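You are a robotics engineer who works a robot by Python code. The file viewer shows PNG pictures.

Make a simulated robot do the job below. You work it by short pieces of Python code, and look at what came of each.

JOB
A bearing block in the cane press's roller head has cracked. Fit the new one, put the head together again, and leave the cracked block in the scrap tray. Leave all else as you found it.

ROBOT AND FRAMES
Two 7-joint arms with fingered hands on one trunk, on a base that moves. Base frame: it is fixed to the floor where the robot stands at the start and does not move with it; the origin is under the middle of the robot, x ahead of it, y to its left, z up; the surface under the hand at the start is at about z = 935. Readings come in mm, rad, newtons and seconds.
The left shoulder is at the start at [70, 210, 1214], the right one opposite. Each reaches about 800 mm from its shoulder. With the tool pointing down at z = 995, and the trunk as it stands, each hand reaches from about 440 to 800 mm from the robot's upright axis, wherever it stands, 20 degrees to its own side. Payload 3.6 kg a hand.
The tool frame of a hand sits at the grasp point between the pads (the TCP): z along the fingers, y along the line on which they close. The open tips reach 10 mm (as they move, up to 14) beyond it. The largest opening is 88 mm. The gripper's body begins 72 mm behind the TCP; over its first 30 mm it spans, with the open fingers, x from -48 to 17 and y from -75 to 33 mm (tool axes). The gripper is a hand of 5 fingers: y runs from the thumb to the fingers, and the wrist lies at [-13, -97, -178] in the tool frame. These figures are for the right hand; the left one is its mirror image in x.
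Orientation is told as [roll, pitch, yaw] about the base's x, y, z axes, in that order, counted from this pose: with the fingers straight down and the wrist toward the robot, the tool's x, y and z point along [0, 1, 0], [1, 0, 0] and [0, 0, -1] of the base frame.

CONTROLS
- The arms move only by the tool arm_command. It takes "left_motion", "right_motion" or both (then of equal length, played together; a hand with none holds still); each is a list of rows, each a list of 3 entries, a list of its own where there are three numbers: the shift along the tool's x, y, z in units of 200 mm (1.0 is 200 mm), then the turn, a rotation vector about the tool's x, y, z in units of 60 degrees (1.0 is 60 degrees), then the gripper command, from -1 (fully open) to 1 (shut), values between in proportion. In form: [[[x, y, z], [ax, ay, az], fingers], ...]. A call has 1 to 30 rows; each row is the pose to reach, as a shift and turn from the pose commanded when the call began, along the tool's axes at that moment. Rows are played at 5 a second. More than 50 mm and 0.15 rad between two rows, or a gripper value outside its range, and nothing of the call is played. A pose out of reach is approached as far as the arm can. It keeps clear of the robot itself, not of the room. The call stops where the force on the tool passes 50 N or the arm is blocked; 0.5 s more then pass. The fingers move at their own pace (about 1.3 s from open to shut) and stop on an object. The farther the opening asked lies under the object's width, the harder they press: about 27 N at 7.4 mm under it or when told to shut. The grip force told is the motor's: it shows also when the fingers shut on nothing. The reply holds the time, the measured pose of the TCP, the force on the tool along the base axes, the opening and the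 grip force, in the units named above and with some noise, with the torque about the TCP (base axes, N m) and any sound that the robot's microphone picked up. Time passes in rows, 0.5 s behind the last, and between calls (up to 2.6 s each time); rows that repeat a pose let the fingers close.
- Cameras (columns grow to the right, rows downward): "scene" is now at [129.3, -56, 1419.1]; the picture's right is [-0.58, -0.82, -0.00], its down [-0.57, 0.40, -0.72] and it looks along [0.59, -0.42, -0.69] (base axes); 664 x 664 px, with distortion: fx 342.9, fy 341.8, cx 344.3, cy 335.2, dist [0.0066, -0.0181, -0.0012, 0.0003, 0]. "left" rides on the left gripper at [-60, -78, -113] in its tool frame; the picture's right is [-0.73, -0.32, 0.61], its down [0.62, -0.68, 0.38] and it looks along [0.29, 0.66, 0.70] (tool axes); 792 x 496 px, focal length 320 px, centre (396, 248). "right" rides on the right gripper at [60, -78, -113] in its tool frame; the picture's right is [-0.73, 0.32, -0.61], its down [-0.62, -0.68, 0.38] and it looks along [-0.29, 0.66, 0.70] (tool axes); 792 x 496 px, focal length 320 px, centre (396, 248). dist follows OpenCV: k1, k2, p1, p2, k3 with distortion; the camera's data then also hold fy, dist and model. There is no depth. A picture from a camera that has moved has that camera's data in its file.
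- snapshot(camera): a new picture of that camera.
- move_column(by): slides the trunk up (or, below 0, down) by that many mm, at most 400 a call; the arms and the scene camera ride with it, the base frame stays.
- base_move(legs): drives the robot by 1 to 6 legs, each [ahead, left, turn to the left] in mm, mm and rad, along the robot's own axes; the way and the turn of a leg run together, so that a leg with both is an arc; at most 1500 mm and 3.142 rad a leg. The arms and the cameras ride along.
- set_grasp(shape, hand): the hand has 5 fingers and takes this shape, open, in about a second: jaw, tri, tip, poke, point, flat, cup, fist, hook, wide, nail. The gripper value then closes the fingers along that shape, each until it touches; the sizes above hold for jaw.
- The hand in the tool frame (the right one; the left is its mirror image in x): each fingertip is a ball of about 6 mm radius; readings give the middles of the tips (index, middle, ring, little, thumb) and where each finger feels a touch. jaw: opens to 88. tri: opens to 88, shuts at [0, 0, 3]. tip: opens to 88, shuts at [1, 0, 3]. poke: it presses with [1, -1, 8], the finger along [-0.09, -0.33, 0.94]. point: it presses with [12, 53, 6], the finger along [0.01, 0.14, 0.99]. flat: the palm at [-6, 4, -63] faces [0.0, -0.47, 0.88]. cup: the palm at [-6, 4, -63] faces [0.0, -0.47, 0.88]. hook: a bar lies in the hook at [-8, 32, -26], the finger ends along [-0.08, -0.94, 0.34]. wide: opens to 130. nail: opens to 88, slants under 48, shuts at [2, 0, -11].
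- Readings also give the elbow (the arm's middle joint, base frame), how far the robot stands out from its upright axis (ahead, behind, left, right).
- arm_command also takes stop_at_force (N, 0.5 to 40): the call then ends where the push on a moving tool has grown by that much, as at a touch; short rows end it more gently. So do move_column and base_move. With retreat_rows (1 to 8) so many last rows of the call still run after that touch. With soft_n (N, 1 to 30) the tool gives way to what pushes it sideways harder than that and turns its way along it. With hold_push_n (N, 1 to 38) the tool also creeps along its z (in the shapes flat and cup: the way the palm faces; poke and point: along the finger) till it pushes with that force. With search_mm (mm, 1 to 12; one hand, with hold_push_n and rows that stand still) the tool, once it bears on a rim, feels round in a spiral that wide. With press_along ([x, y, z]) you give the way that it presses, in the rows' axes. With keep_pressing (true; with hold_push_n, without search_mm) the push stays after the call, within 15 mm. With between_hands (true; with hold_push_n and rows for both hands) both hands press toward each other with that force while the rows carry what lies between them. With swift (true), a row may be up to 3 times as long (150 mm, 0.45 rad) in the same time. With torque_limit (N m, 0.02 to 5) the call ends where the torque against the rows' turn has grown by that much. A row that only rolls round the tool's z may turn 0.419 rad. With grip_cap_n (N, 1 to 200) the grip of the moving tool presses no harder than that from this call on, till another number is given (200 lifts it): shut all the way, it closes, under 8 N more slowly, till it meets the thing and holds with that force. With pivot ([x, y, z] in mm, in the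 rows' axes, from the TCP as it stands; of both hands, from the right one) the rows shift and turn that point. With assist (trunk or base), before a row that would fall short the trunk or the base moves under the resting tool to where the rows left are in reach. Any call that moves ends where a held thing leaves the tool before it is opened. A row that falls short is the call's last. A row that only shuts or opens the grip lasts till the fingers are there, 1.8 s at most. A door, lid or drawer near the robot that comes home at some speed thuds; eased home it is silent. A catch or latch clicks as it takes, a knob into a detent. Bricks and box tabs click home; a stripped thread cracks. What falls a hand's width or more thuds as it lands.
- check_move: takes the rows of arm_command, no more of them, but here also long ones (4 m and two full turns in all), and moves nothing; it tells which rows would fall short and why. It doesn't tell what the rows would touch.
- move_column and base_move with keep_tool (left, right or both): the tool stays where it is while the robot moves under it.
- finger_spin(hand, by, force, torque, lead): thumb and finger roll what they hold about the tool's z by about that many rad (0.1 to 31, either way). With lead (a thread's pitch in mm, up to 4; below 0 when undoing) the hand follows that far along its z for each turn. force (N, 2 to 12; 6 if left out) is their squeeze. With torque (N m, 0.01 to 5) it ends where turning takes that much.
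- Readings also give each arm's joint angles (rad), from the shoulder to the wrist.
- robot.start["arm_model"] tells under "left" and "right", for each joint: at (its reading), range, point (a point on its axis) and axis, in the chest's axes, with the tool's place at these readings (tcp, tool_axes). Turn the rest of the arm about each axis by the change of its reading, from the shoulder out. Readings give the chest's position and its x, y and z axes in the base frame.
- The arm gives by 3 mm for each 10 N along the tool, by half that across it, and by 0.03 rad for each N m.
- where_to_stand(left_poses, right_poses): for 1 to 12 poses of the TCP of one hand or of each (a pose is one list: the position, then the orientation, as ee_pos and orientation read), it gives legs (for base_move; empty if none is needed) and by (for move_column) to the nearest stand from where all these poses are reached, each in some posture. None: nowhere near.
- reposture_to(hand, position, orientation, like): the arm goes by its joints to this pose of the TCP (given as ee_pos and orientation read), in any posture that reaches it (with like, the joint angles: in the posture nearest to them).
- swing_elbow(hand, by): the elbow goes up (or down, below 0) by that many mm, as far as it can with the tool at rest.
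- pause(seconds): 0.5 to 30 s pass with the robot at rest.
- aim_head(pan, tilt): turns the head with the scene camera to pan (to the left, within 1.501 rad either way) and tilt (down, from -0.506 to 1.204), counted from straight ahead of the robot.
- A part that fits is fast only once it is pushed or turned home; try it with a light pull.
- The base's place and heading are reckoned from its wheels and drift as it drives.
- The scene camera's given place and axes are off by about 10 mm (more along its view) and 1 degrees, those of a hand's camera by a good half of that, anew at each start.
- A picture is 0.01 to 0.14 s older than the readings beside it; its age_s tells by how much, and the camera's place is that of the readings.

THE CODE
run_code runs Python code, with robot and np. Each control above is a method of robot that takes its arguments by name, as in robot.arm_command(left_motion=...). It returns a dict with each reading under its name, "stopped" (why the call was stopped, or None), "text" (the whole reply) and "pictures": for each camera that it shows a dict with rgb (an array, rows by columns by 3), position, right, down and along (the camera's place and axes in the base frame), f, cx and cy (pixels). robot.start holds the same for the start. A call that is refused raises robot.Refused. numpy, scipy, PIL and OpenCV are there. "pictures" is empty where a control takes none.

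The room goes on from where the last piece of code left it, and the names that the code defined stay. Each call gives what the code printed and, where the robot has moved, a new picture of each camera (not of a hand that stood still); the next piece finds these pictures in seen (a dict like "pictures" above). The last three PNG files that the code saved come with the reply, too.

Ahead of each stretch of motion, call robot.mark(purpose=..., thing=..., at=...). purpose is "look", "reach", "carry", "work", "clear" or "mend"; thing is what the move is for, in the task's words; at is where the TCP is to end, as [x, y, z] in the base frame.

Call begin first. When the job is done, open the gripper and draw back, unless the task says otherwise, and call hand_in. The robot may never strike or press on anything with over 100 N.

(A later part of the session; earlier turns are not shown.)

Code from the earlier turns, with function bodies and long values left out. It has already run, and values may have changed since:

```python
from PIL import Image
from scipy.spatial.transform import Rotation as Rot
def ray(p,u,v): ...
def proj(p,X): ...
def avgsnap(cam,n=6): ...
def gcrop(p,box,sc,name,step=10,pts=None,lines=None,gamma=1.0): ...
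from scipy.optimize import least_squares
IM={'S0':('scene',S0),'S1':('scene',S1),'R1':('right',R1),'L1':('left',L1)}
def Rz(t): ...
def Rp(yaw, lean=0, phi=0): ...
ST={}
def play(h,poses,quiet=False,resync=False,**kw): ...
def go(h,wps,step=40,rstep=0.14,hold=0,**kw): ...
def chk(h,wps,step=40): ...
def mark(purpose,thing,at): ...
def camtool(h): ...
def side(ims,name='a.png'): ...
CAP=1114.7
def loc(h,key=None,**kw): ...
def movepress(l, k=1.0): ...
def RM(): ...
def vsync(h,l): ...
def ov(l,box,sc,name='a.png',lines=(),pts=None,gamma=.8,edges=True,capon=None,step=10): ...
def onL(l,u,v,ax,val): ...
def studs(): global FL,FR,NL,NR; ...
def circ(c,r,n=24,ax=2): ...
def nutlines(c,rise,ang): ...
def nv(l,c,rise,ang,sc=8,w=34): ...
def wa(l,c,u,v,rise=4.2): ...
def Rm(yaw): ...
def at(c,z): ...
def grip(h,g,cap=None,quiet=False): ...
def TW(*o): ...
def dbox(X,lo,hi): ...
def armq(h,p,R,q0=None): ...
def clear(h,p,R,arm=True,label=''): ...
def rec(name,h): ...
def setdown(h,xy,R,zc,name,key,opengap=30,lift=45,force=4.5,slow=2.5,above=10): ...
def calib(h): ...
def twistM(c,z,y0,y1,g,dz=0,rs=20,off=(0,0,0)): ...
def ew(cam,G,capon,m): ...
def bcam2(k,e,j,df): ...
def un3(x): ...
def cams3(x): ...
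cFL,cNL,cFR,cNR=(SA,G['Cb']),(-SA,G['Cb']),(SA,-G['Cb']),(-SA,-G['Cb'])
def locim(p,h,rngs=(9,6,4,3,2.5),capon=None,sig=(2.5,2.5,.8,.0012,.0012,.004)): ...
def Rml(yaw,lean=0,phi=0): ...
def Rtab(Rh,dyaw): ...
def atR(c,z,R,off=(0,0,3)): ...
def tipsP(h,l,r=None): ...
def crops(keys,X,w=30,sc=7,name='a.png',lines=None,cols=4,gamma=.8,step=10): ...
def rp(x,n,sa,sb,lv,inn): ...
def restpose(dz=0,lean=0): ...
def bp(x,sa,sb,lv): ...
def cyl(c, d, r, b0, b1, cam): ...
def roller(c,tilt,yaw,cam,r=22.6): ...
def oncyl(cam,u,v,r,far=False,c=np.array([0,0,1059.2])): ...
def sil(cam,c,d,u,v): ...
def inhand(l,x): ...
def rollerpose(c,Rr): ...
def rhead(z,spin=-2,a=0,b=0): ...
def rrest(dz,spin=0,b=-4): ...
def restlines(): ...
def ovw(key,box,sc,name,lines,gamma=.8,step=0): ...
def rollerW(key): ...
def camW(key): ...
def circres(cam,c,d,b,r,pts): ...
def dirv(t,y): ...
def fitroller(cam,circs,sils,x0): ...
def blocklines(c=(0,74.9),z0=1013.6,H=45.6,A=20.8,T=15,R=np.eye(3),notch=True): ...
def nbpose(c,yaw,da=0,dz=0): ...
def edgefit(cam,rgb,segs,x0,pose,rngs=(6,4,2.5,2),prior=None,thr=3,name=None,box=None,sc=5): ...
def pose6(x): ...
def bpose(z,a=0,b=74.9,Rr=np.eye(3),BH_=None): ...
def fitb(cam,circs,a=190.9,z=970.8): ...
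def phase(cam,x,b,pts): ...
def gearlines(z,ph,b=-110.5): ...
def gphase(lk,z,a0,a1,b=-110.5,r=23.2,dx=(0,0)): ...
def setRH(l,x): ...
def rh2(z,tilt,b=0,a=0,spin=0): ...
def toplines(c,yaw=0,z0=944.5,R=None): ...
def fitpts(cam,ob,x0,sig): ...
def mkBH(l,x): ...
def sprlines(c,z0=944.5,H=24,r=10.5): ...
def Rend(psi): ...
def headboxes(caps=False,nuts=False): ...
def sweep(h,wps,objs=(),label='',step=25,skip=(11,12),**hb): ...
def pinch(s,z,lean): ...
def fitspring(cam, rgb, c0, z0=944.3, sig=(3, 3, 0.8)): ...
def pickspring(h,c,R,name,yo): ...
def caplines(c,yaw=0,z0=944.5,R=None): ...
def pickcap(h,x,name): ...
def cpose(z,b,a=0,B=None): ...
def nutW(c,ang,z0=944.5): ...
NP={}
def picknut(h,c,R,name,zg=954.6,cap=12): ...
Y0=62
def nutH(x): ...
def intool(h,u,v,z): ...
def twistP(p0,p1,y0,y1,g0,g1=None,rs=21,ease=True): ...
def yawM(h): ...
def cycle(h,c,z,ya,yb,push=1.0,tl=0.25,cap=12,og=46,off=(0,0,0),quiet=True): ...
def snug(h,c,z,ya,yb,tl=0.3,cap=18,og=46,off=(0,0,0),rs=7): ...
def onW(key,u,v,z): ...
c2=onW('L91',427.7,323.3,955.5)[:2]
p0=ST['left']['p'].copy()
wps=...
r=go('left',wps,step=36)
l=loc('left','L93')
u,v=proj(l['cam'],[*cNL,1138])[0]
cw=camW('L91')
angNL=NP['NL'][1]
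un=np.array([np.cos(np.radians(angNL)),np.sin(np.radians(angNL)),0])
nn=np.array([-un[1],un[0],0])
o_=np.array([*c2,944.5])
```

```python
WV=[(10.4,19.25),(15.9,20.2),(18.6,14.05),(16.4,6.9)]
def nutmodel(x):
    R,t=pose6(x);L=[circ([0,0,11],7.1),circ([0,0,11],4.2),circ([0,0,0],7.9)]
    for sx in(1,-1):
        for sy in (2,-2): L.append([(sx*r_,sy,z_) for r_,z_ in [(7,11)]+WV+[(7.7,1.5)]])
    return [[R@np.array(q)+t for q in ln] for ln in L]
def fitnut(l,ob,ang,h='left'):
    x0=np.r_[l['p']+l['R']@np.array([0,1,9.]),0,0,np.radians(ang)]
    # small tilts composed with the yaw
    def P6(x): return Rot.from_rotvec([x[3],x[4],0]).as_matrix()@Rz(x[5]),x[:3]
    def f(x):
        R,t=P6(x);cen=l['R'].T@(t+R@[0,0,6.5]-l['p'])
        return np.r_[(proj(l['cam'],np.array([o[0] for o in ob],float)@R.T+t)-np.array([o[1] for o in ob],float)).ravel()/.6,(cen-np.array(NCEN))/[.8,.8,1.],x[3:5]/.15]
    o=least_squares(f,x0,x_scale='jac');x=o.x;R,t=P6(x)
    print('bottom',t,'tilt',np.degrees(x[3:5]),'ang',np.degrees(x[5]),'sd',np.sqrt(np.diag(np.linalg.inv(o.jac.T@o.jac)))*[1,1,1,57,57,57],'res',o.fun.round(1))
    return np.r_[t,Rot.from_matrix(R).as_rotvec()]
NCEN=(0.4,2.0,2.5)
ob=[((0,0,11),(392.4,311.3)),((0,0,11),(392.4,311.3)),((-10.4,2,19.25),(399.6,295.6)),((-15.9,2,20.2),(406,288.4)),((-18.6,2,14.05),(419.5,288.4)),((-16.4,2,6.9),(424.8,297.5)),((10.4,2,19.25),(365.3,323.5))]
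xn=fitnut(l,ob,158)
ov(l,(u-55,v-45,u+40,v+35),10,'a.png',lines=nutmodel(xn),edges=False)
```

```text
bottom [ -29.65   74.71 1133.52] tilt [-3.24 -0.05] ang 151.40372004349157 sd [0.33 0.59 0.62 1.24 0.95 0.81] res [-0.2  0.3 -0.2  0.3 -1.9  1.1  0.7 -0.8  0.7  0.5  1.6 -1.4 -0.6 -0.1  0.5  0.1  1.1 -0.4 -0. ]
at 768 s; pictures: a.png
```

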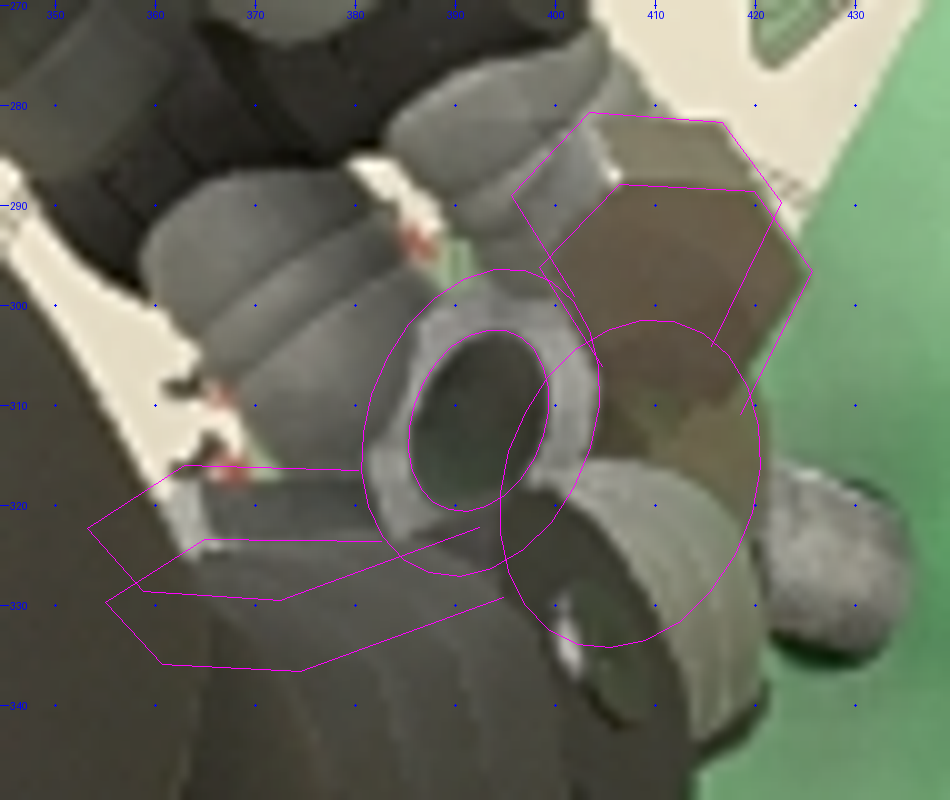

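```python
vsync('left',l)
p0=ST['left']['p'].copy();d=RM()@np.array([-0.35,0.05,0])
r=go('left',[(p0+d+[0,0,-3],None,None),(p0+d+[0,0,-17],None,None)],step=2.2,stop_at_force=4.5)
l=loc('left','L94')
u,v=proj(l['cam'],[*cNL,1130])[0]
ov(l,(u-45,v-45,u+45,v+45),9,'a.png',lines=[circ([*cNL,1128.7],2.8),circ([*cNL,CAP+16],7.1)],edges=False)
```

```text
t=769.9 left P=[ -39.9    67.47 1131.3 ] ori=[-0.11  0.   62.12] F=[ 1.61 -2.12 -1.6 ] T=[ 0.03 -0.01 -0.02] gap=11.4 gf=12.2 stop=stopped in row 9 (left hand): the force on the tool changed by as much as was asked; the commanded pose now lies on the row's line, as far along as the tool got | cam P=[ -40.45   70.51 1131.07] cmd=[ -40.17   68.99 1131.18]
   > left_touch: [[-5.2, 6.6, 3.0], [5.3, 8.7, 6.6], -, -, [0.1, -6.7, 1.6]]
   > left joints allow a turn about the tool's z of: [1.745, -0.698]
   > stopped in row 9 (left hand): the force on the tool changed by as much as was asked; the commanded pose now lies on the row's line, as far along as the tool got
loc left: tool in head frame [ -30.01   73.87 1130.97] ori [-0.11  0.23 61.65] corr [ 1.34 -0.71 -0.01] [-0.06  0.05 -0.05] n=183 med=0.51 sd=[0.38 0.33 0.4 ]
at 770 s; pictures: scene, left, a.png
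```

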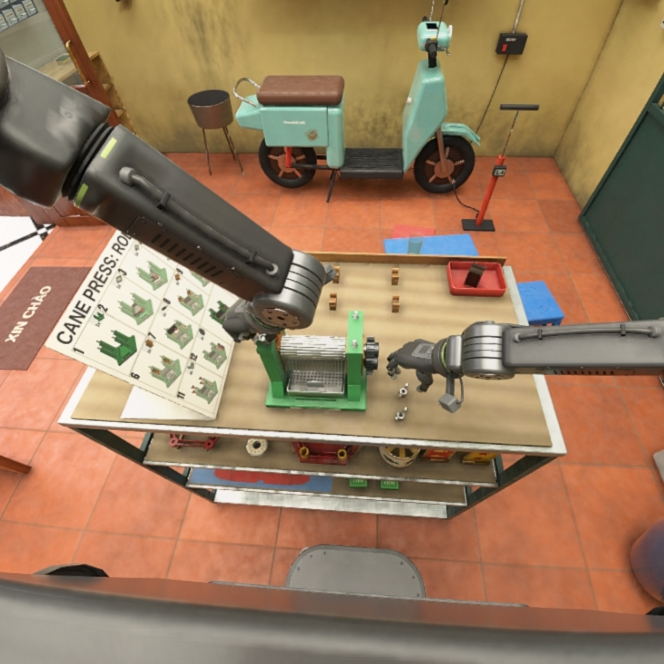

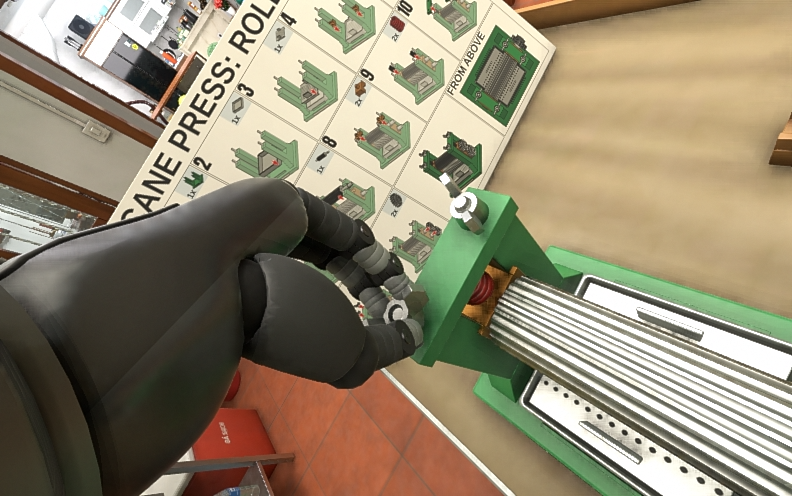

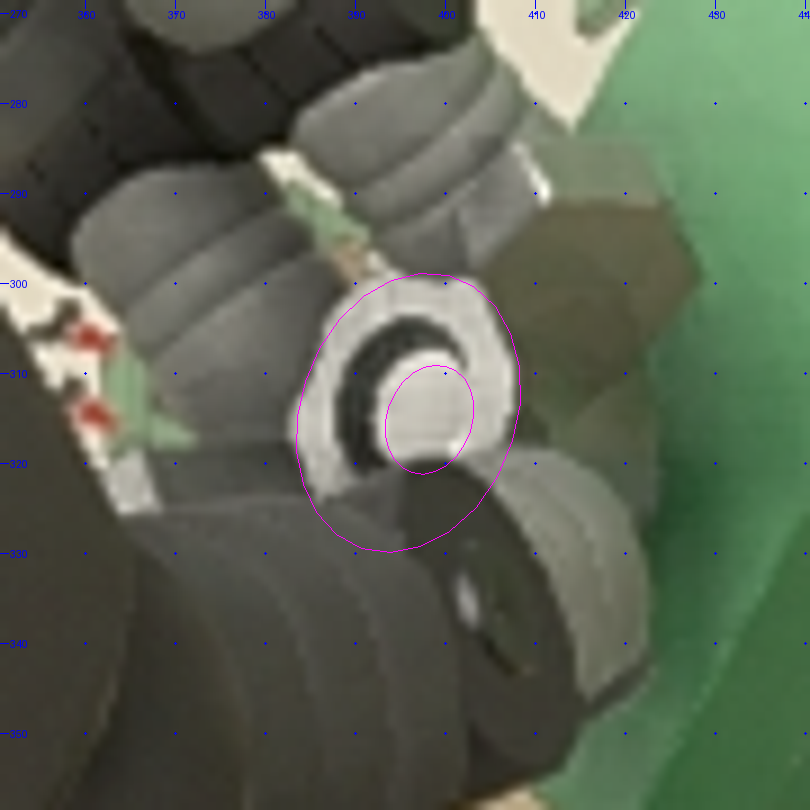

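```python
def first(h,c,yb,push=1.8):
    p0=ST[h]['p'].copy();y0=yawM(h);pa=p0+[0,0,-push]
    r=play(h,[(pa,Rm(y0),5)]+twistP(pa,at(c,pa[2]-0.8),y0,yb,5),torque_limit=0.3);return r
mark('work','near-left wing nut',at(cNL,CAP+13))
r=first('left',(-30.4,74.3),-122)
if not r['stopped']:
  for k in range(2):
    r=cycle('left',(-30.5,74.2),1128.4-0.62*k,62,-122,og=45)
    if r['stopped']: break
l=loc('left','L95')
u,v=proj(l['cam'],[*cNL,1130])[0]
ov(l,(u-45,v-45,u+45,v+45),9,'a.png',lines=[circ([*cNL,1128.7],2.8),circ([*cNL,CAP+14.1],7.1)],edges=False)
```

```text
t=772.8 left P=[ -40.23   71.87 1131.4 ] ori=[   0.     -0.06 -121.  ] F=[ 2.2  -0.99  2.6 ] T=[-0.04  0.03  0.05] gap=12.3 gf=12.2 stop=None | cam P=[ -38.55   71.2  1131.06] cmd=[ -39.52   70.13 1128.58]
   > left_touch: [[-4.4, 6.1, 3.5], [3.9, 8.0, 7.0], -, -, [0.6, -5.6, 2.3]]
   > left joints allow a turn about the tool's z of: [1.222, -1.047]
t 780.4 z 1128.8 yaw -122 F [2.1, 0.4, 2.0] T [0.02, 0.01, 0.02] gap 12.1 None []
t 787.8 z 1128.9 yaw -122 F [0.3, -1.7, 1.5] T [-0.04, -0.04, 0.04] gap 7.4 None []
loc left: tool in head frame [ -28.98   75.54 1128.31] ori [   0.13    0.11 -121.58] corr [ 1.33 -0.15  0.14] [-0.05  0.04  0.17] n=182 med=0.25 sd=[0.35 0.31 0.37]
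at 788 s; pictures: scene, left, a.png
```

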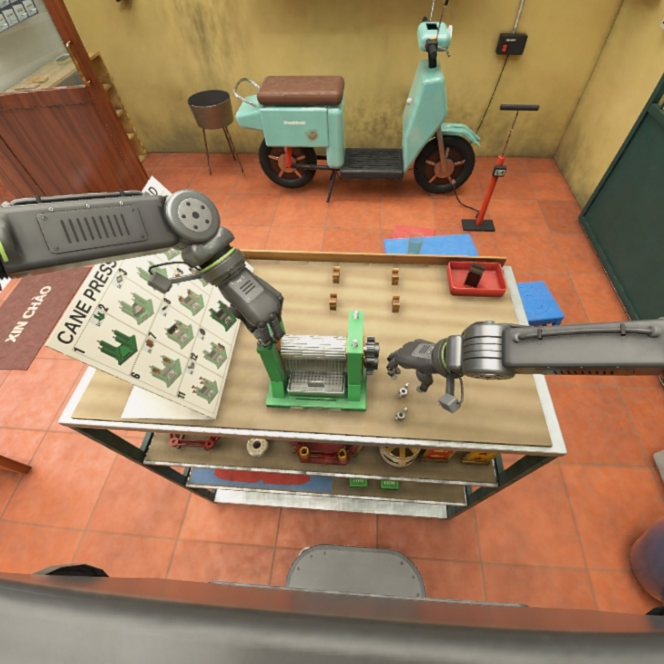

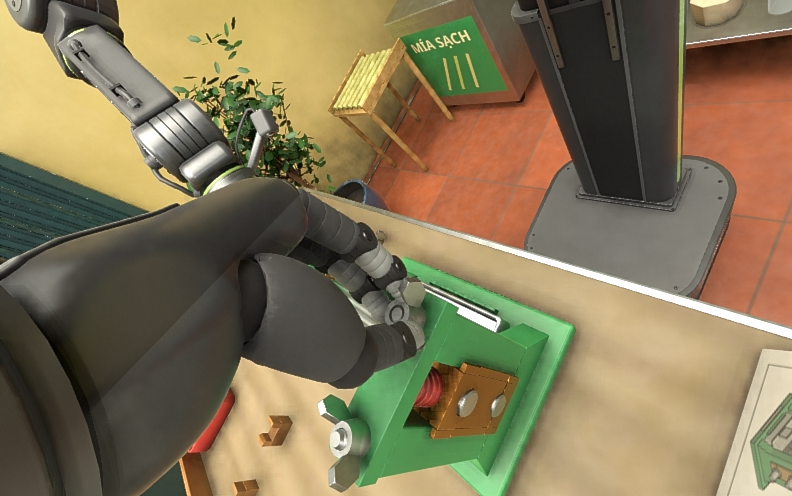

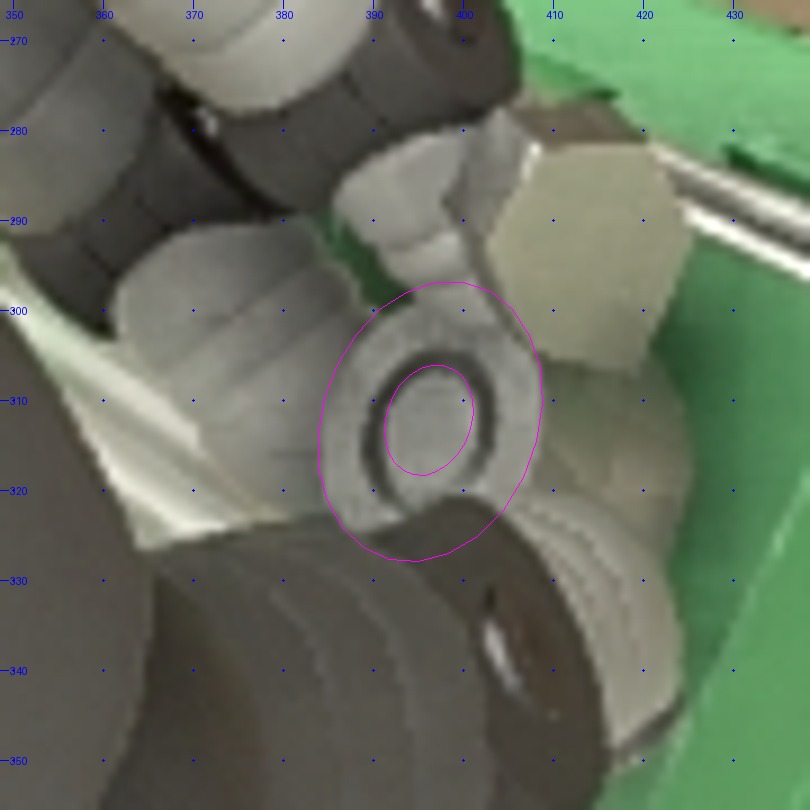

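```python
mark('work','near-left wing nut',at(cNL,CAP+11.3))
for k,z in enumerate((1126.8,1126.4,1126.1,1126.0,1125.9)):
    r=cycle('left',(-30.7,74.3),z,62,-122,push=-0.2,tl=0.22,og=45)
    if r['stopped']: break
l=loc('left','L96')
u,v=proj(l['cam'],[*cNL,1130])[0]
ov(l,(u-45,v-45,u+45,v+45),9,'a.png',lines=[circ([*cNL,1128.7],2.8),circ([*cNL,CAP+11.0],7.1)],edges=False)
```

```text
t 795.4 z 1128.6 yaw -122 F [2.0, -5.4, 0.4] T [-0.02, 0.01, 0.04] gap 9.3 None []
t 803.2 z 1128.1 yaw -122 F [3.3, 0.2, 0.2] T [-0.04, 0.01, 0.05] gap 12.9 None []
t 811.0 z 1127.1 yaw -122 F [1.8, -2.8, -0.4] T [-0.03, -0.01, 0.03] gap 9.7 None []
t 819.2 z 1127.6 yaw -122 F [1.6, -1.0, 1.9] T [-0.03, 0.0, 0.03] gap 8.7 None []
t 827.0 z 1126.4 yaw -122 F [0.1, -1.3, 1.5] T [0.01, 0.01, 0.03] gap 9.1 None []
loc left: tool in head frame [ -29.22   75.39 1126.77] ori [   0.06    0.21 -121.71] corr [0.62 1.16 0.29] [-0.04  0.04  0.12] n=177 med=0.28 sd=[0.35 0.32 0.39]
at 827 s; pictures: scene, a.png
```

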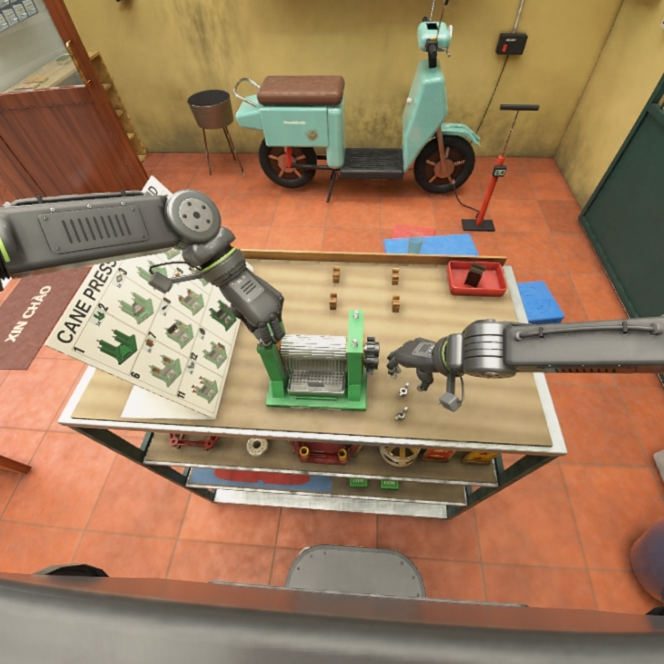

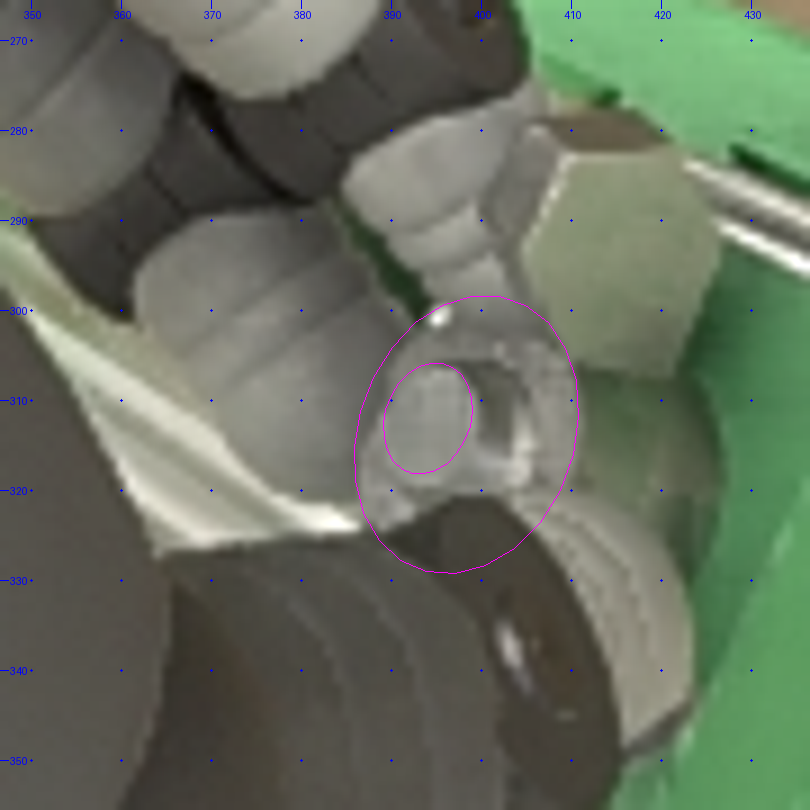

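```python
r=snug('left',(-30.5,74.3),1125.8,58,-112,tl=0.28,og=45)
l=loc('left','L97')
u,v=proj(l['cam'],[*cNL,1130])[0]
ov(l,(u-55,v-55,u+55,v+55),8,'a.png',lines=nutlines(cNL,0,55),edges=False)
```

```text
gripped [-2.9, -2.0, -0.4] [0.0, 0.01, 0.01] 11.7 18.4
t=838.2 left P=[ -36.87   74.19 1128.6 ] ori=[  0.52  -0.17 -69.21] F=[ 0.75  2.96 -0.6 ] T=[ 0.02 -0.    0.26] gap=10.7 gf=18.2 stop=stopped in row 20 (left hand): the torque grew by the amount asked; the commanded pose is now the measured one | cam P=[ -36.71   75.15 1128.56] cmd=[ -36.79   74.67 1128.58]
   > left_touch: [[-9.3, 10.7, 2.6], -, -, -, [-0.2, -5.3, 3.8]]
   > left joints allow a turn about the tool's z of: [2.094, 0.0]
   > stopped in row 20 (left hand): the torque grew by the amount asked; the commanded pose is now the measured one
[[-6.9, 13.1, 2.4], [8.5, 2.4, -1.9], [20.6, -4.4, -55.0], [30.9, -4.5, -60.0], [-1.8, -7.5, 0.8]] yaw -69.53910049945225
loc left: tool in head frame [ -26.94   78.9  1128.79] ori [  0.64  -0.1  -69.61] corr [ 0.65 -0.22  0.18] [-0.04 -0.01 -0.07] n=342 med=0.26 sd=[0.3  0.23 0.29]
at 838 s; pictures: scene, left, a.png
```

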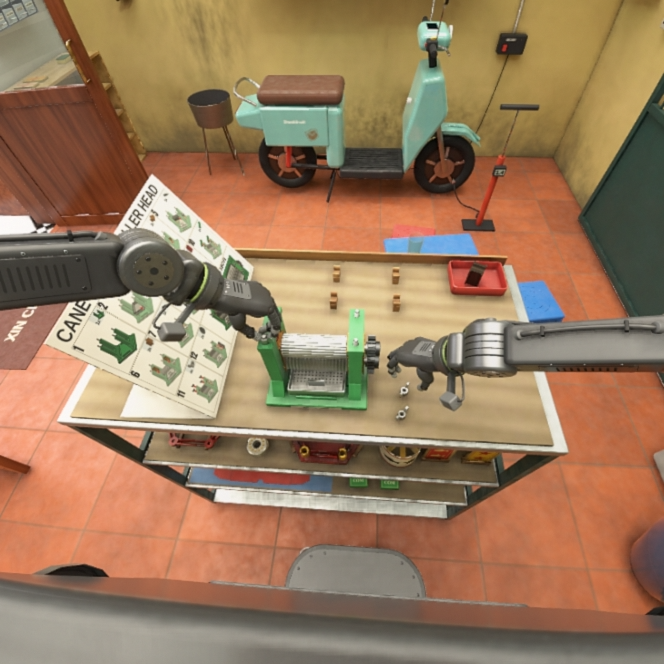

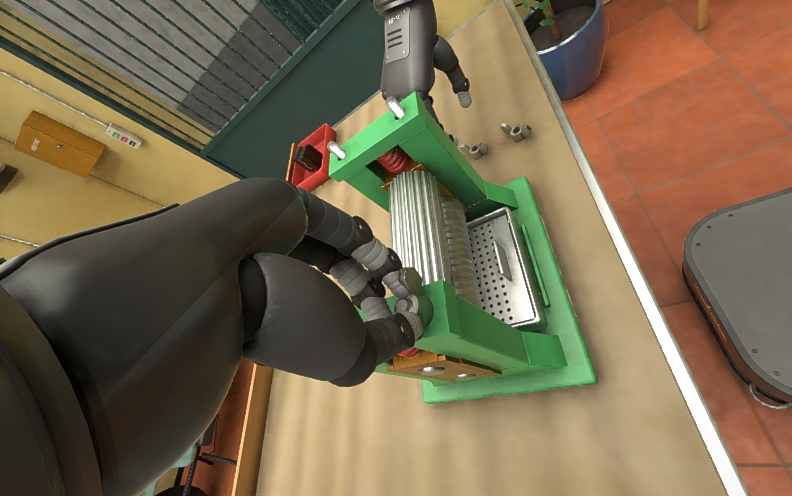

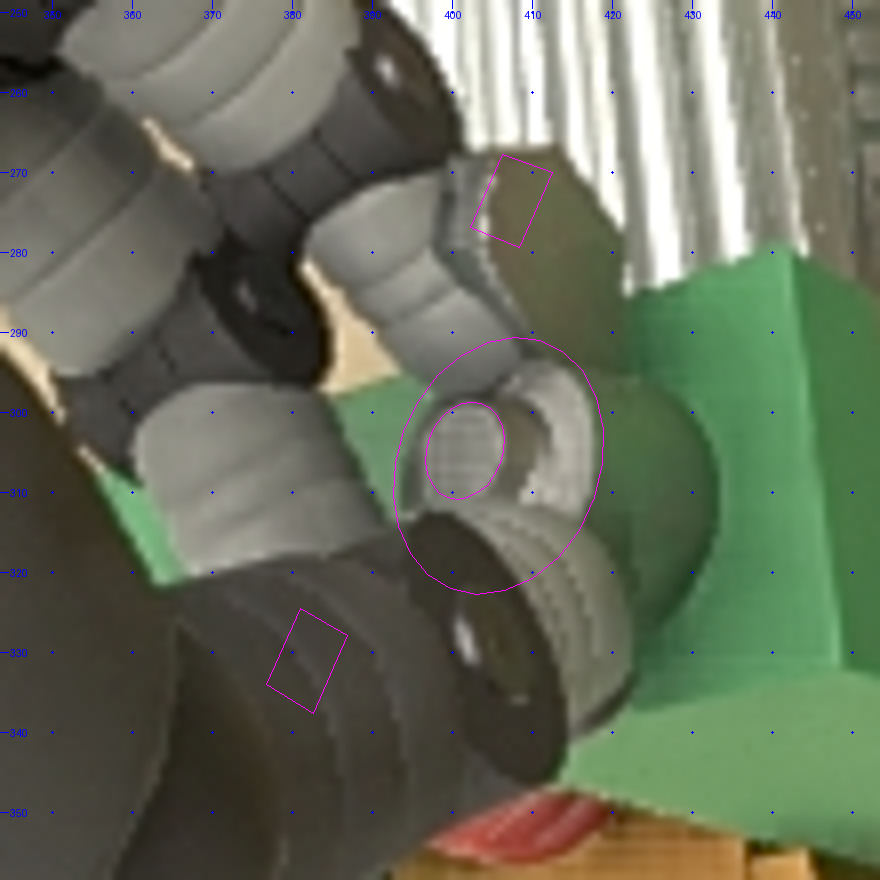

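```python
print(wa(l,cNL,401.5,274,0))
p0=ST['left']['p'].copy();y0=yawM('left')
r=play('left',twistP(p0,at((-29.5,76),1126.8),y0,y0-32,5,rs=5,ease=False),torque_limit=0.12);print(r['left_fingertips'],yawM('left'))
l=loc('left','L98')
u,v=proj(l['cam'],[*cNL,1130])[0]
ov(l,(u-55,v-55,u+55,v+55),8,'a.png',lines=nutlines(cNL,0,62),edges=False)
```

```text
(np.float64(-110.9), np.float64(13.0))
t=839.8 left P=[ -36.33   72.15 1128.8 ] ori=[  0.11  -0.11 -86.11] F=[ 3.05  0.64 -1.5 ] T=[-0.01  0.02  0.32] gap=10.6 gf=18.0 stop=stopped in row 5 (left hand): the torque grew by the amount asked; the commanded pose is now the measured one | cam P=[ -35.66   74.03 1130.48] cmd=[ -36.     73.09 1129.64]
   > left_touch: [[-9.0, 11.0, 3.6], -, -, -, [-0.4, -7.5, 4.9]]
   > left joints allow a turn about the tool's z of: [1.745, -0.349]
   > stopped in row 5 (left hand): the torque grew by the amount asked; the commanded pose is now the measured one
[[-5.9, 12.6, 3.3], [8.5, 3.2, -0.9], [20.6, -4.4, -55.0], [30.9, -4.5, -60.0], [-2.0, -8.0, 0.8]] -86.52198886002151
loc left: tool in head frame [ -26.34   77.96 1129.37] ori [  0.14  -0.03 -86.49] corr [ 0.09 -0.28 -1.12] [ 0.02 -0.03  0.03] n=348 med=0.25 sd=[0.28 0.22 0.3 ]
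at 840 s; pictures: scene, left, a.png
```

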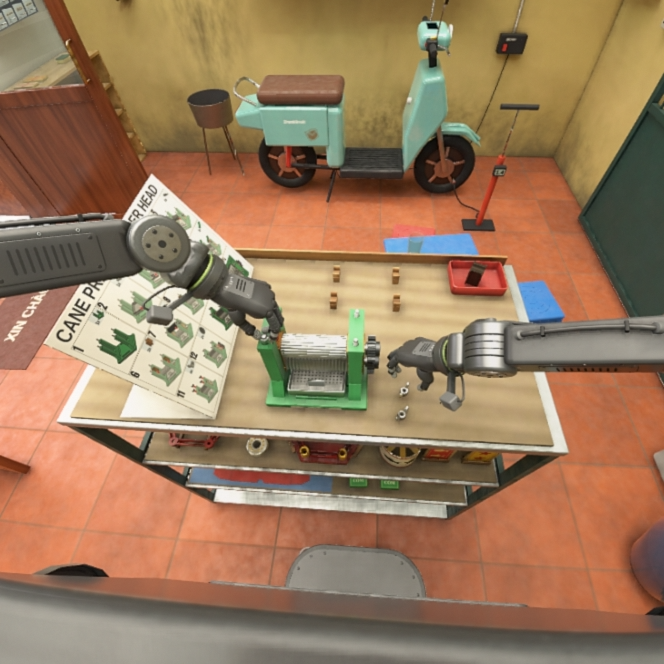

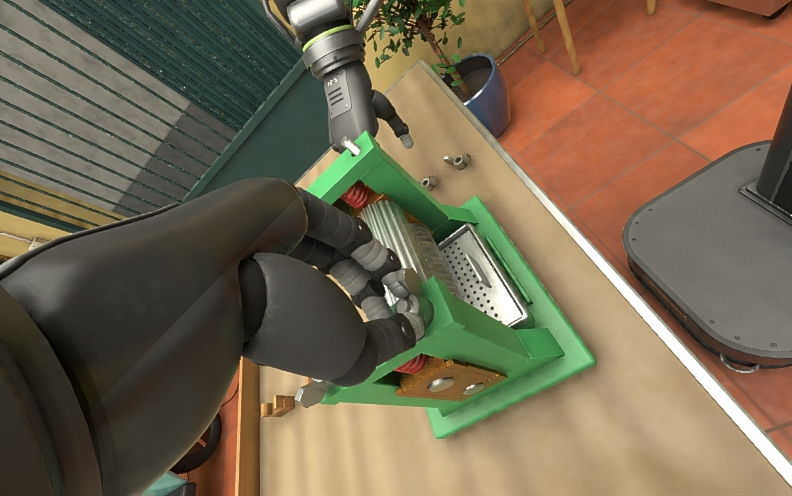

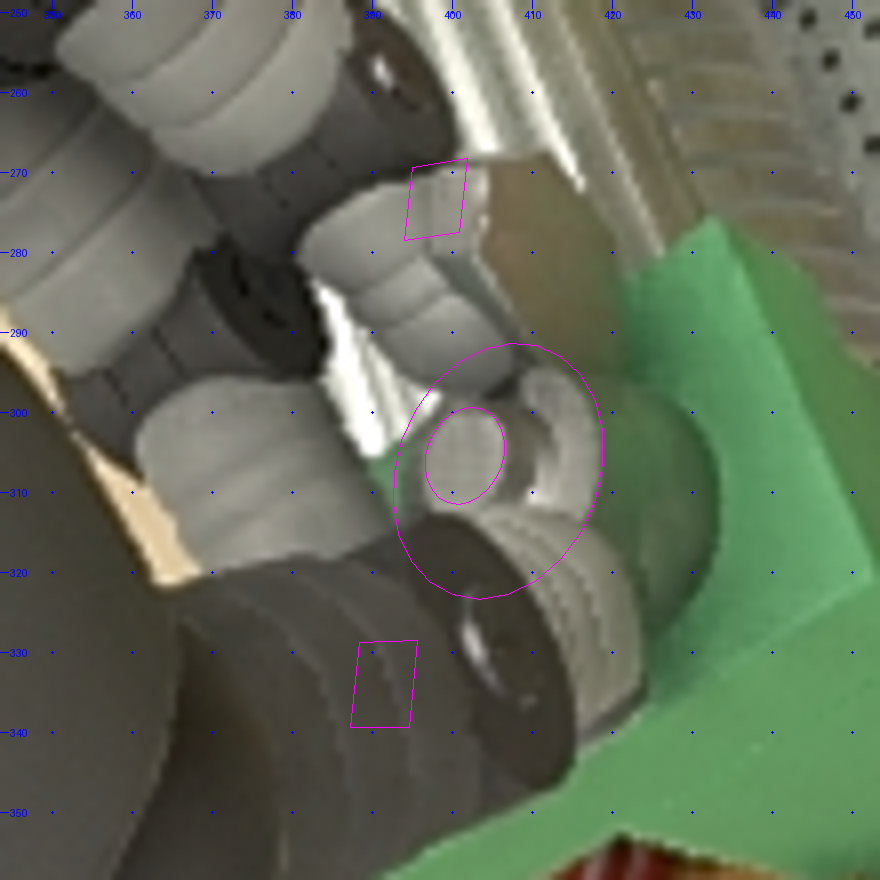

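```python
mark('clear','near-left wing nut',ST['left']['p']+[0,0,35])
r=grip('left',40,quiet=True);print(r['left_force'],r['left_ft_torque'])
p0=ST['left']['p'].copy()
r=go('left',[(p0+[0,0,14],None,None),(p0+[-6,4,34],Rm(-82),None)],step=15,stop_at_force=8)
l=loc('left','L99')
u,v=proj(l['cam'],[*cNL,1126])[0]
a=ov(l,(u-40,v-40,u+40,v+40),8,None,lines=nutmodel(np.r_[*cNL,CAP,0,0,np.radians(53)])[:3]+[circ([*cNL,1128.7],2.8)],edges=False,step=0)
a.save('a.png')
print(list(IM.keys()))
```

```text
[-0.6, 0.1, 0.0] [-0.03, -0.01, 0.0]
t=844.6 left P=[ -44.76   74.96 1164.9 ] ori=[  0.    -0.11 -82.04] F=[-0.13  0.07  0.1 ] T=[ 0.01 -0.01  0.02] gap=40.4 gf=0.0 stop=None | cam P=[ -43.62   75.6  1165.53] cmd=[ -42.     77.09 1163.64]
   > left joints allow a turn about the tool's z of: [1.571, -3.316]
loc left: tool in head frame [ -33.47   80.52 1165.01] ori [  0.05  -0.03 -82.41] corr [ 0.71  0.53 -0.58] [-0.02 -0.03  0.19] n=320 med=0.29 sd=[0.34 0.29 0.35]
['S0', 'S1', 'R1', 'L1', 'S2', 'L2', 'R2', 'L3', 'S3', 'L4', 'L5', 'L6', 'L7', 'L8', 'L9', 'L10', 'L11', 'L12', 'L13', 'L14', 'L15', 'L16', 'L17', 'L18', 'L19', 'L20', 'S4', 'L21', 'L22', 'L23', 'L24', 'L25', 'L26', 'L27', 'L28', 'L29', 'L30', 'L31', 'L32', 'L33', 'L34', 'L35', 'L36', 'L37', 'L38', 'R3', 'R4', 'R5', 'R6', 'R7', 'R8', 'R9', 'R10', 'R11', 'R12', 'L39', 'R13', 'R14', 'R15', 'L40', 'L41', 'L42', 'L43', 'L44', 'L45', 'L46', 'L47', 'L48', 'L49', 'R16', 'R17', 'R18', 'R19', 'L50', 'L51', 'R20', 'L52', 'L53', 'L54', 'L55', 'L56', 'R21', 'R22', 'R23', 'R24', 'R25', 'S5', 'R26', 'L57', 'R27', 'R28', 'R29', 'R30', 'R31', 'S6', 'R32', 'S7', 'R33', 'R34', 'R35', 'R36', 'R37', 'R38', 'R39', 'R40', 'R41', 'R42', 'R43', 'R44', 'R45', 'R46', 'R47', 'R48', 'R49', 'R50', 'R51', 'R52', 'R53', 'R54', 'L58', 'R55', 'L59',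 'L60', 'S8', 'L61', 'L62', 'L63', 'L64', 'L65', 'L66', 'L67', 'L68', 'L69', 'R56', 'L70', 'R57', 'S9', 'R58', 'R59', 'R60', 'R61', 'R62', 'R63', 'R64', 'L71', 'L72', 'L73', 'L74', 'L75', 'R65', 'R66', 'R67', 'R68', 'R69', 'L76', 'L77', 'L78', 'L79', 'L80', 'L81', 'L82', 'L83', 'L84', 'L85', 'L86', 'L87', 'L88', 'L89', 'L90', 'L91', 'L92', 'L93', 'L94', 'L95', 'L96', 'L97', 'L98', 'L99']
at 845 s; pictures: scene, left, a.png
```

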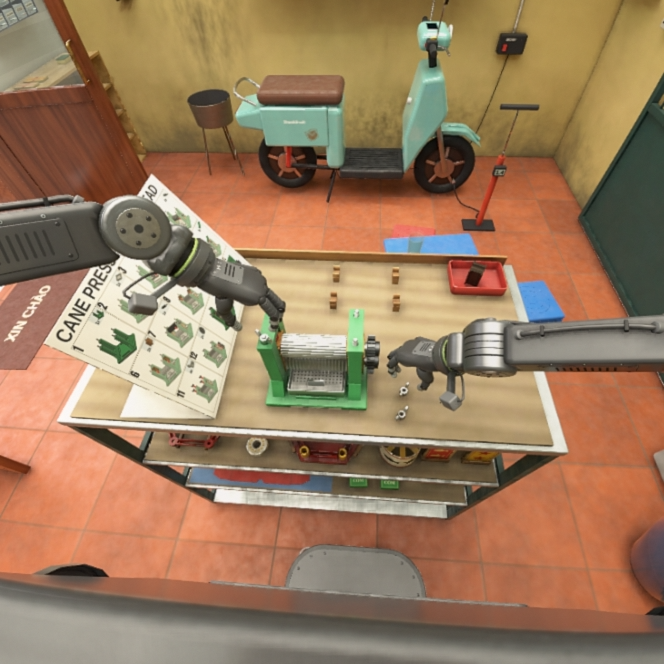

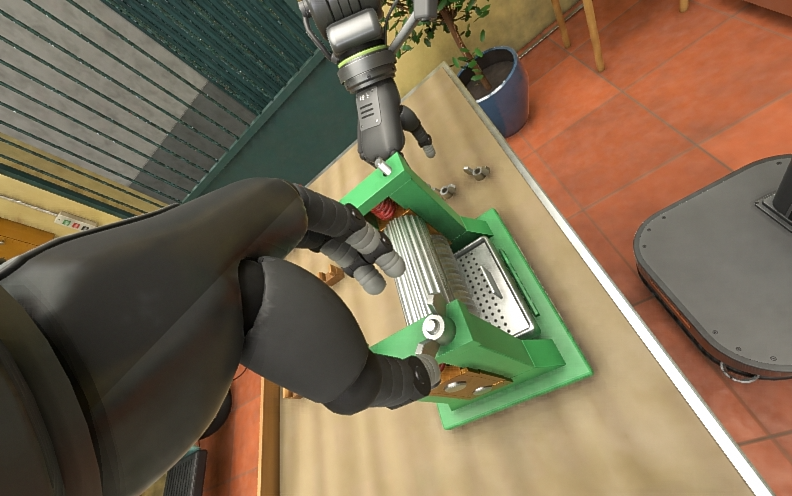

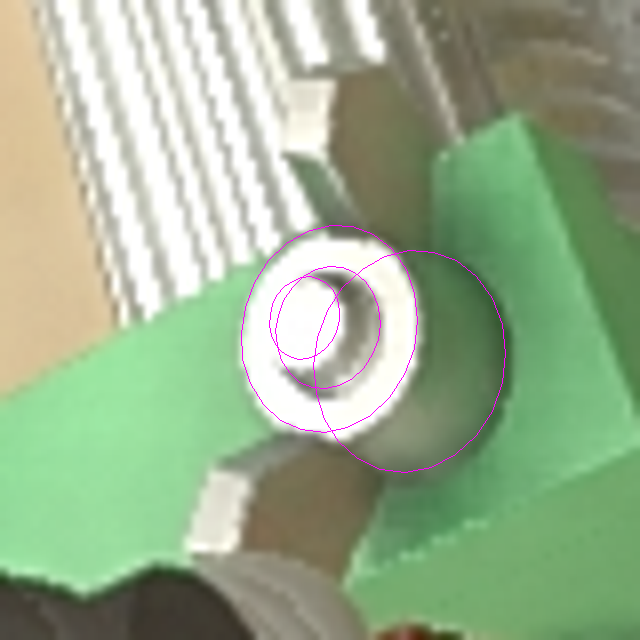

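```python
side([Image.fromarray(IM[k][1]['rgb']).resize((528,330)) for k in('L2','L3','L4')],'a.png')
side([Image.fromarray(IM[k][1]['rgb']).resize((528,330)) for k in('L5','L6','L7')],'b.png')
```

```text
at 845 s; pictures: a.png, b.png
```

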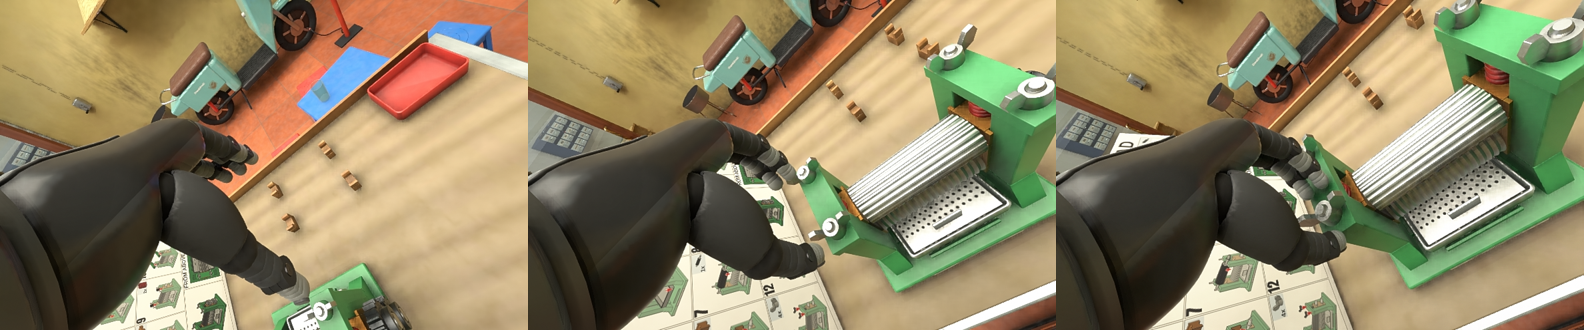

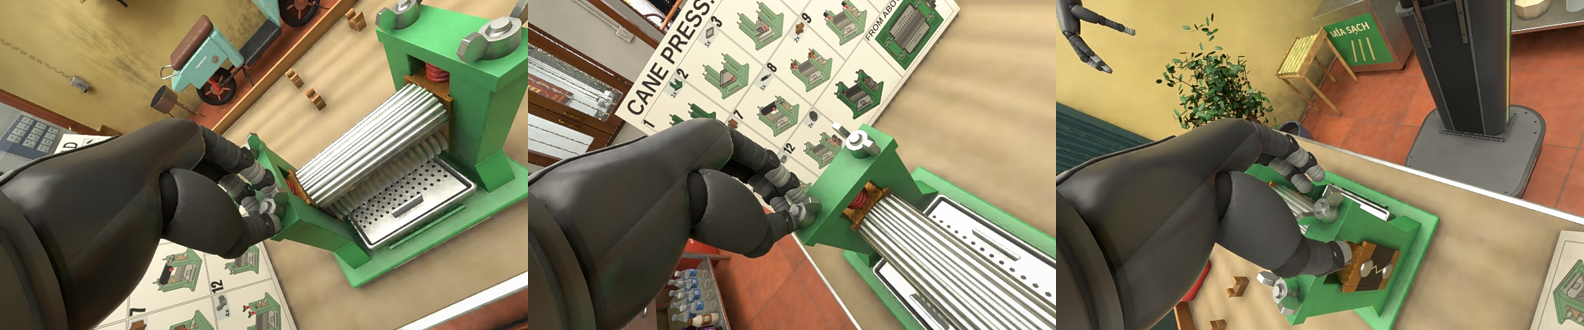

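```python
def cr(k,u,v,w=26,sc=9): return gcrop(IM[k][1],(u-w,v-w,u+w,v+w),sc,None,step=10,gamma=1.2)
side([cr('L6',492,216),cr('L93',477,216),cr('L94',464,207)],'a.png')
side([cr('L7',338,436),cr('L95',342,440),cr('L96',340,440)],'b.png')
```

```text
at 845 s; pictures: a.png, b.png
```

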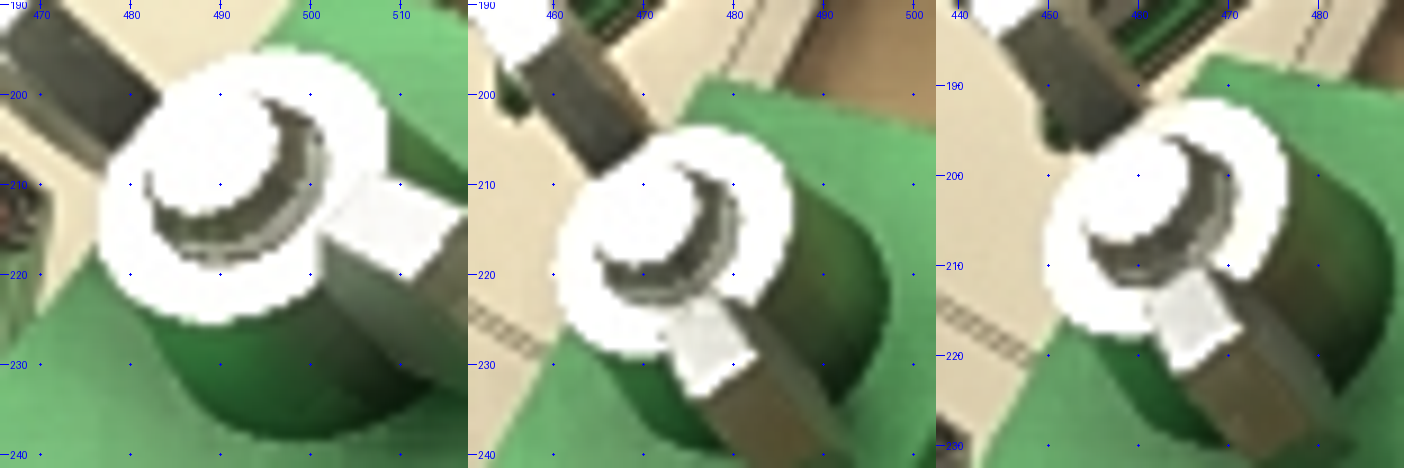

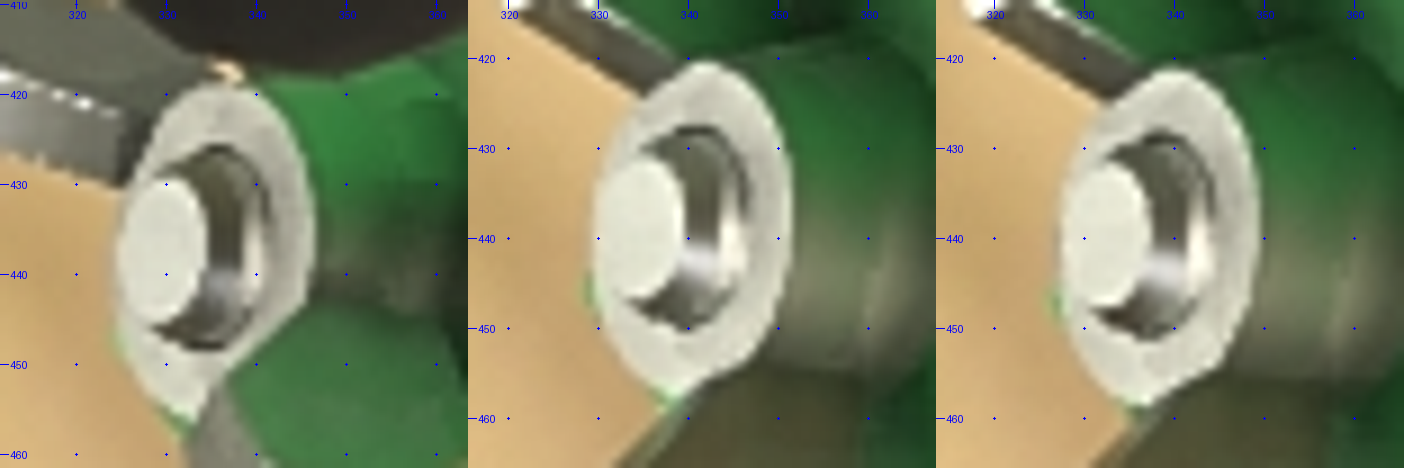

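```python
vsync('left',l)
wpk=[((-80,110,1175),Rp(-76,6),40),((-135,165,1170),Rp(-68,15),40)]
sweep('left',wpk,caps=True,nuts=True,label='park');chk('left',wpk)
IM['R70']=('right',avgsnap('right',6))
gcrop(IM['R70'][1],(245,250,410,340),8,'a.png',gamma=1.3)
```

```text
park 7 rows {'sheet': (104, 20, 6), 'head': (19, 19, 0), 'table': (214, 19, 0), 'ikmargin': (11, 0, 6)}
every row is in reach
left fingertips at the last pose, as now bent (base frame): [[436.0, -14.0, 1168.0], [449.0, -12.0, 1171.0], [448.0, 24.0, 1220.0], [456.0, 26.0, 1227.0], [439.0, 40.0, 1165.0]]
at 845 s; pictures: scene, a.png
```

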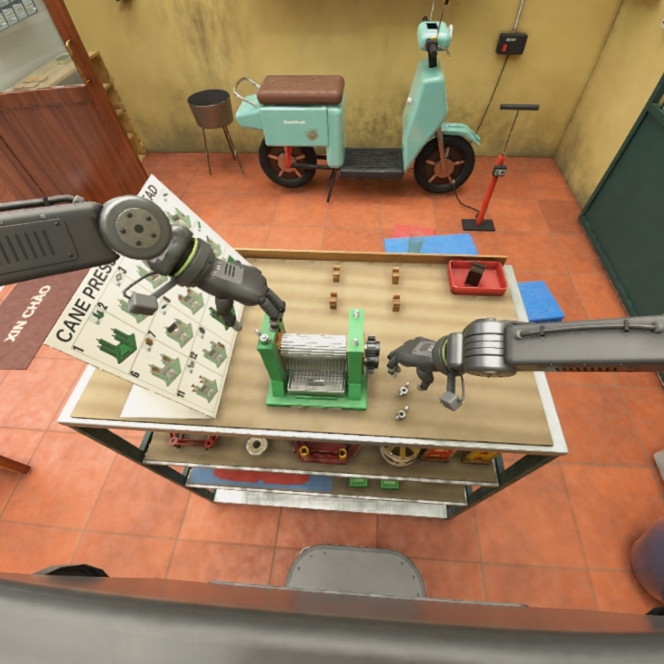

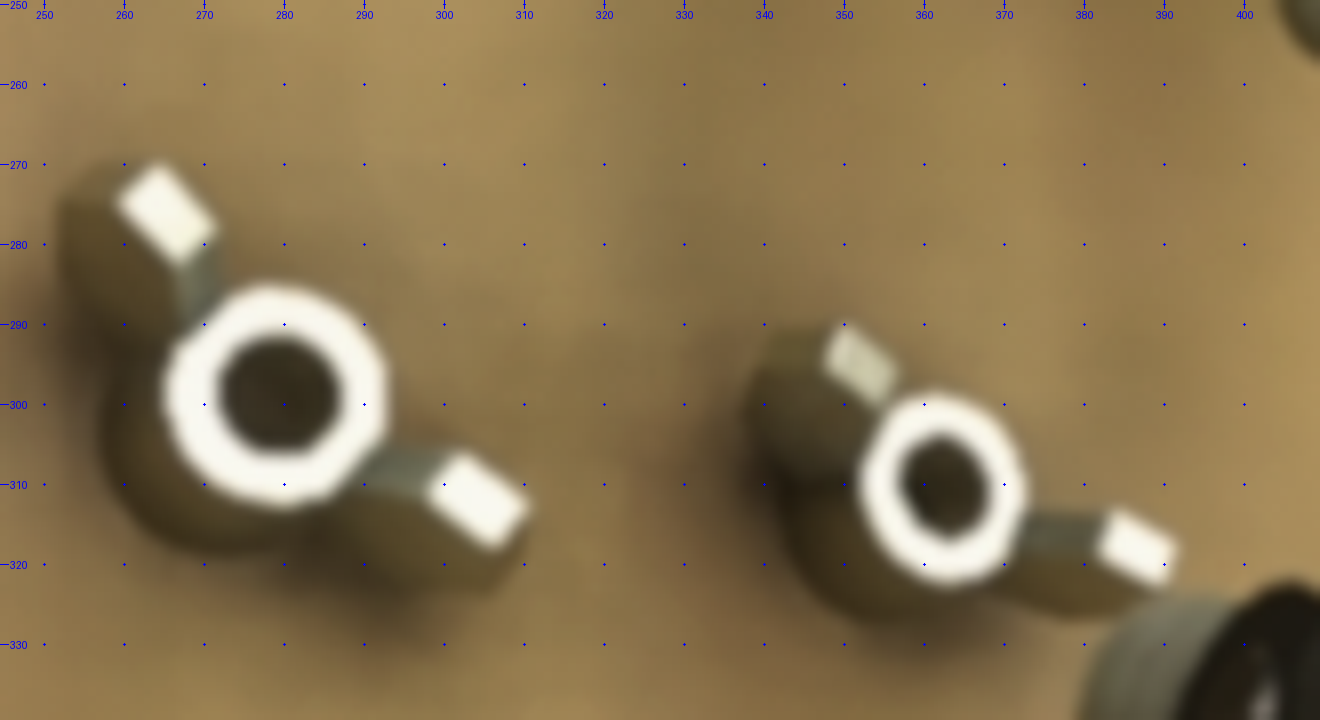

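```python
for nm,(c,w1,w2) in dict(FR=((362.4,310.3),(352,295),(386.6,317.8)),NR=((279.2,298.9),(265.4,276.2),(304.2,312.1))).items():
    c_=onW('R70',*c,955.5);a=onW('R70',*w1,964.2);b=onW('R70',*w2,964.2);d=a-b
    ang=np.degrees(np.arctan2(d[1],d[0]));print(nm,c_,(a+b)/2,np.linalg.norm(d),ang);NP[nm]=(c_[:2],ang)
mark('clear','near-left wing nut',wpk[-1][0])
r=go('left',wpk,step=36)
def holecentre(key,c):
    cw=camW(key);u,v=proj(cw,[*c,955.5])[0];g=IM[key][1]['rgb'].astype(float).mean(2)
    U,V=int(round(u)),int(round(v));w=18;sub=g[V-w:V+w+1,U-w:U+w+1]
    from scipy.ndimage import label
    lab,n=label(sub<140);k=lab[w,w];yy,xx=np.nonzero(lab==k)
    return (U-w+xx.mean(),V-w+yy.mean(),len(xx))
IM['R71']=('right',avgsnap('right',4))
hc=holecentre('R71',NP['FR'][0]);c2=onW('R71',hc[0],hc[1],955.5)[:2];print(hc,c2,camtool('right')[0])
c_=c2;Rg=Rp(55)
sweep('right',[((*c_,954.5),Rg,34)],caps=True,label='down')
```

```text
FR [ -38.11 -179.53  955.5 ] [ -38.36 -179.39  964.2 ] 26.42661244415345 148.93992579726347
NR [ -88.57 -173.26  955.5 ] [ -88.54 -173.25  964.2 ] 26.455332571516994 136.81196469584137
t=846.2 left P=[-135.55  163.54 1169.9 ] ori=[ 13.87  -5.56 -68.92] F=[ 0.62 -0.64 -1.  ] T=[0.02 0.01 0.01] gap=40.4 gf=0.0 stop=None | cam P=[-134.35  164.68 1171.34] cmd=[-135.  165. 1170.]
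   > left joints allow a turn about the tool's z of: [2.967, -0.349]
(np.float64(362.8), np.float64(310.7894736842105), 95) [ -37.88 -179.65] [ -37.82 -180.58 1003.34]
down 3 rows {'sheet': (327, 18, 2), 'head': (5, 18, 0), 'table': (1, 19, 2), 'ikmargin': (69, 0, 0)}
at 846 s; pictures: scene, left
```

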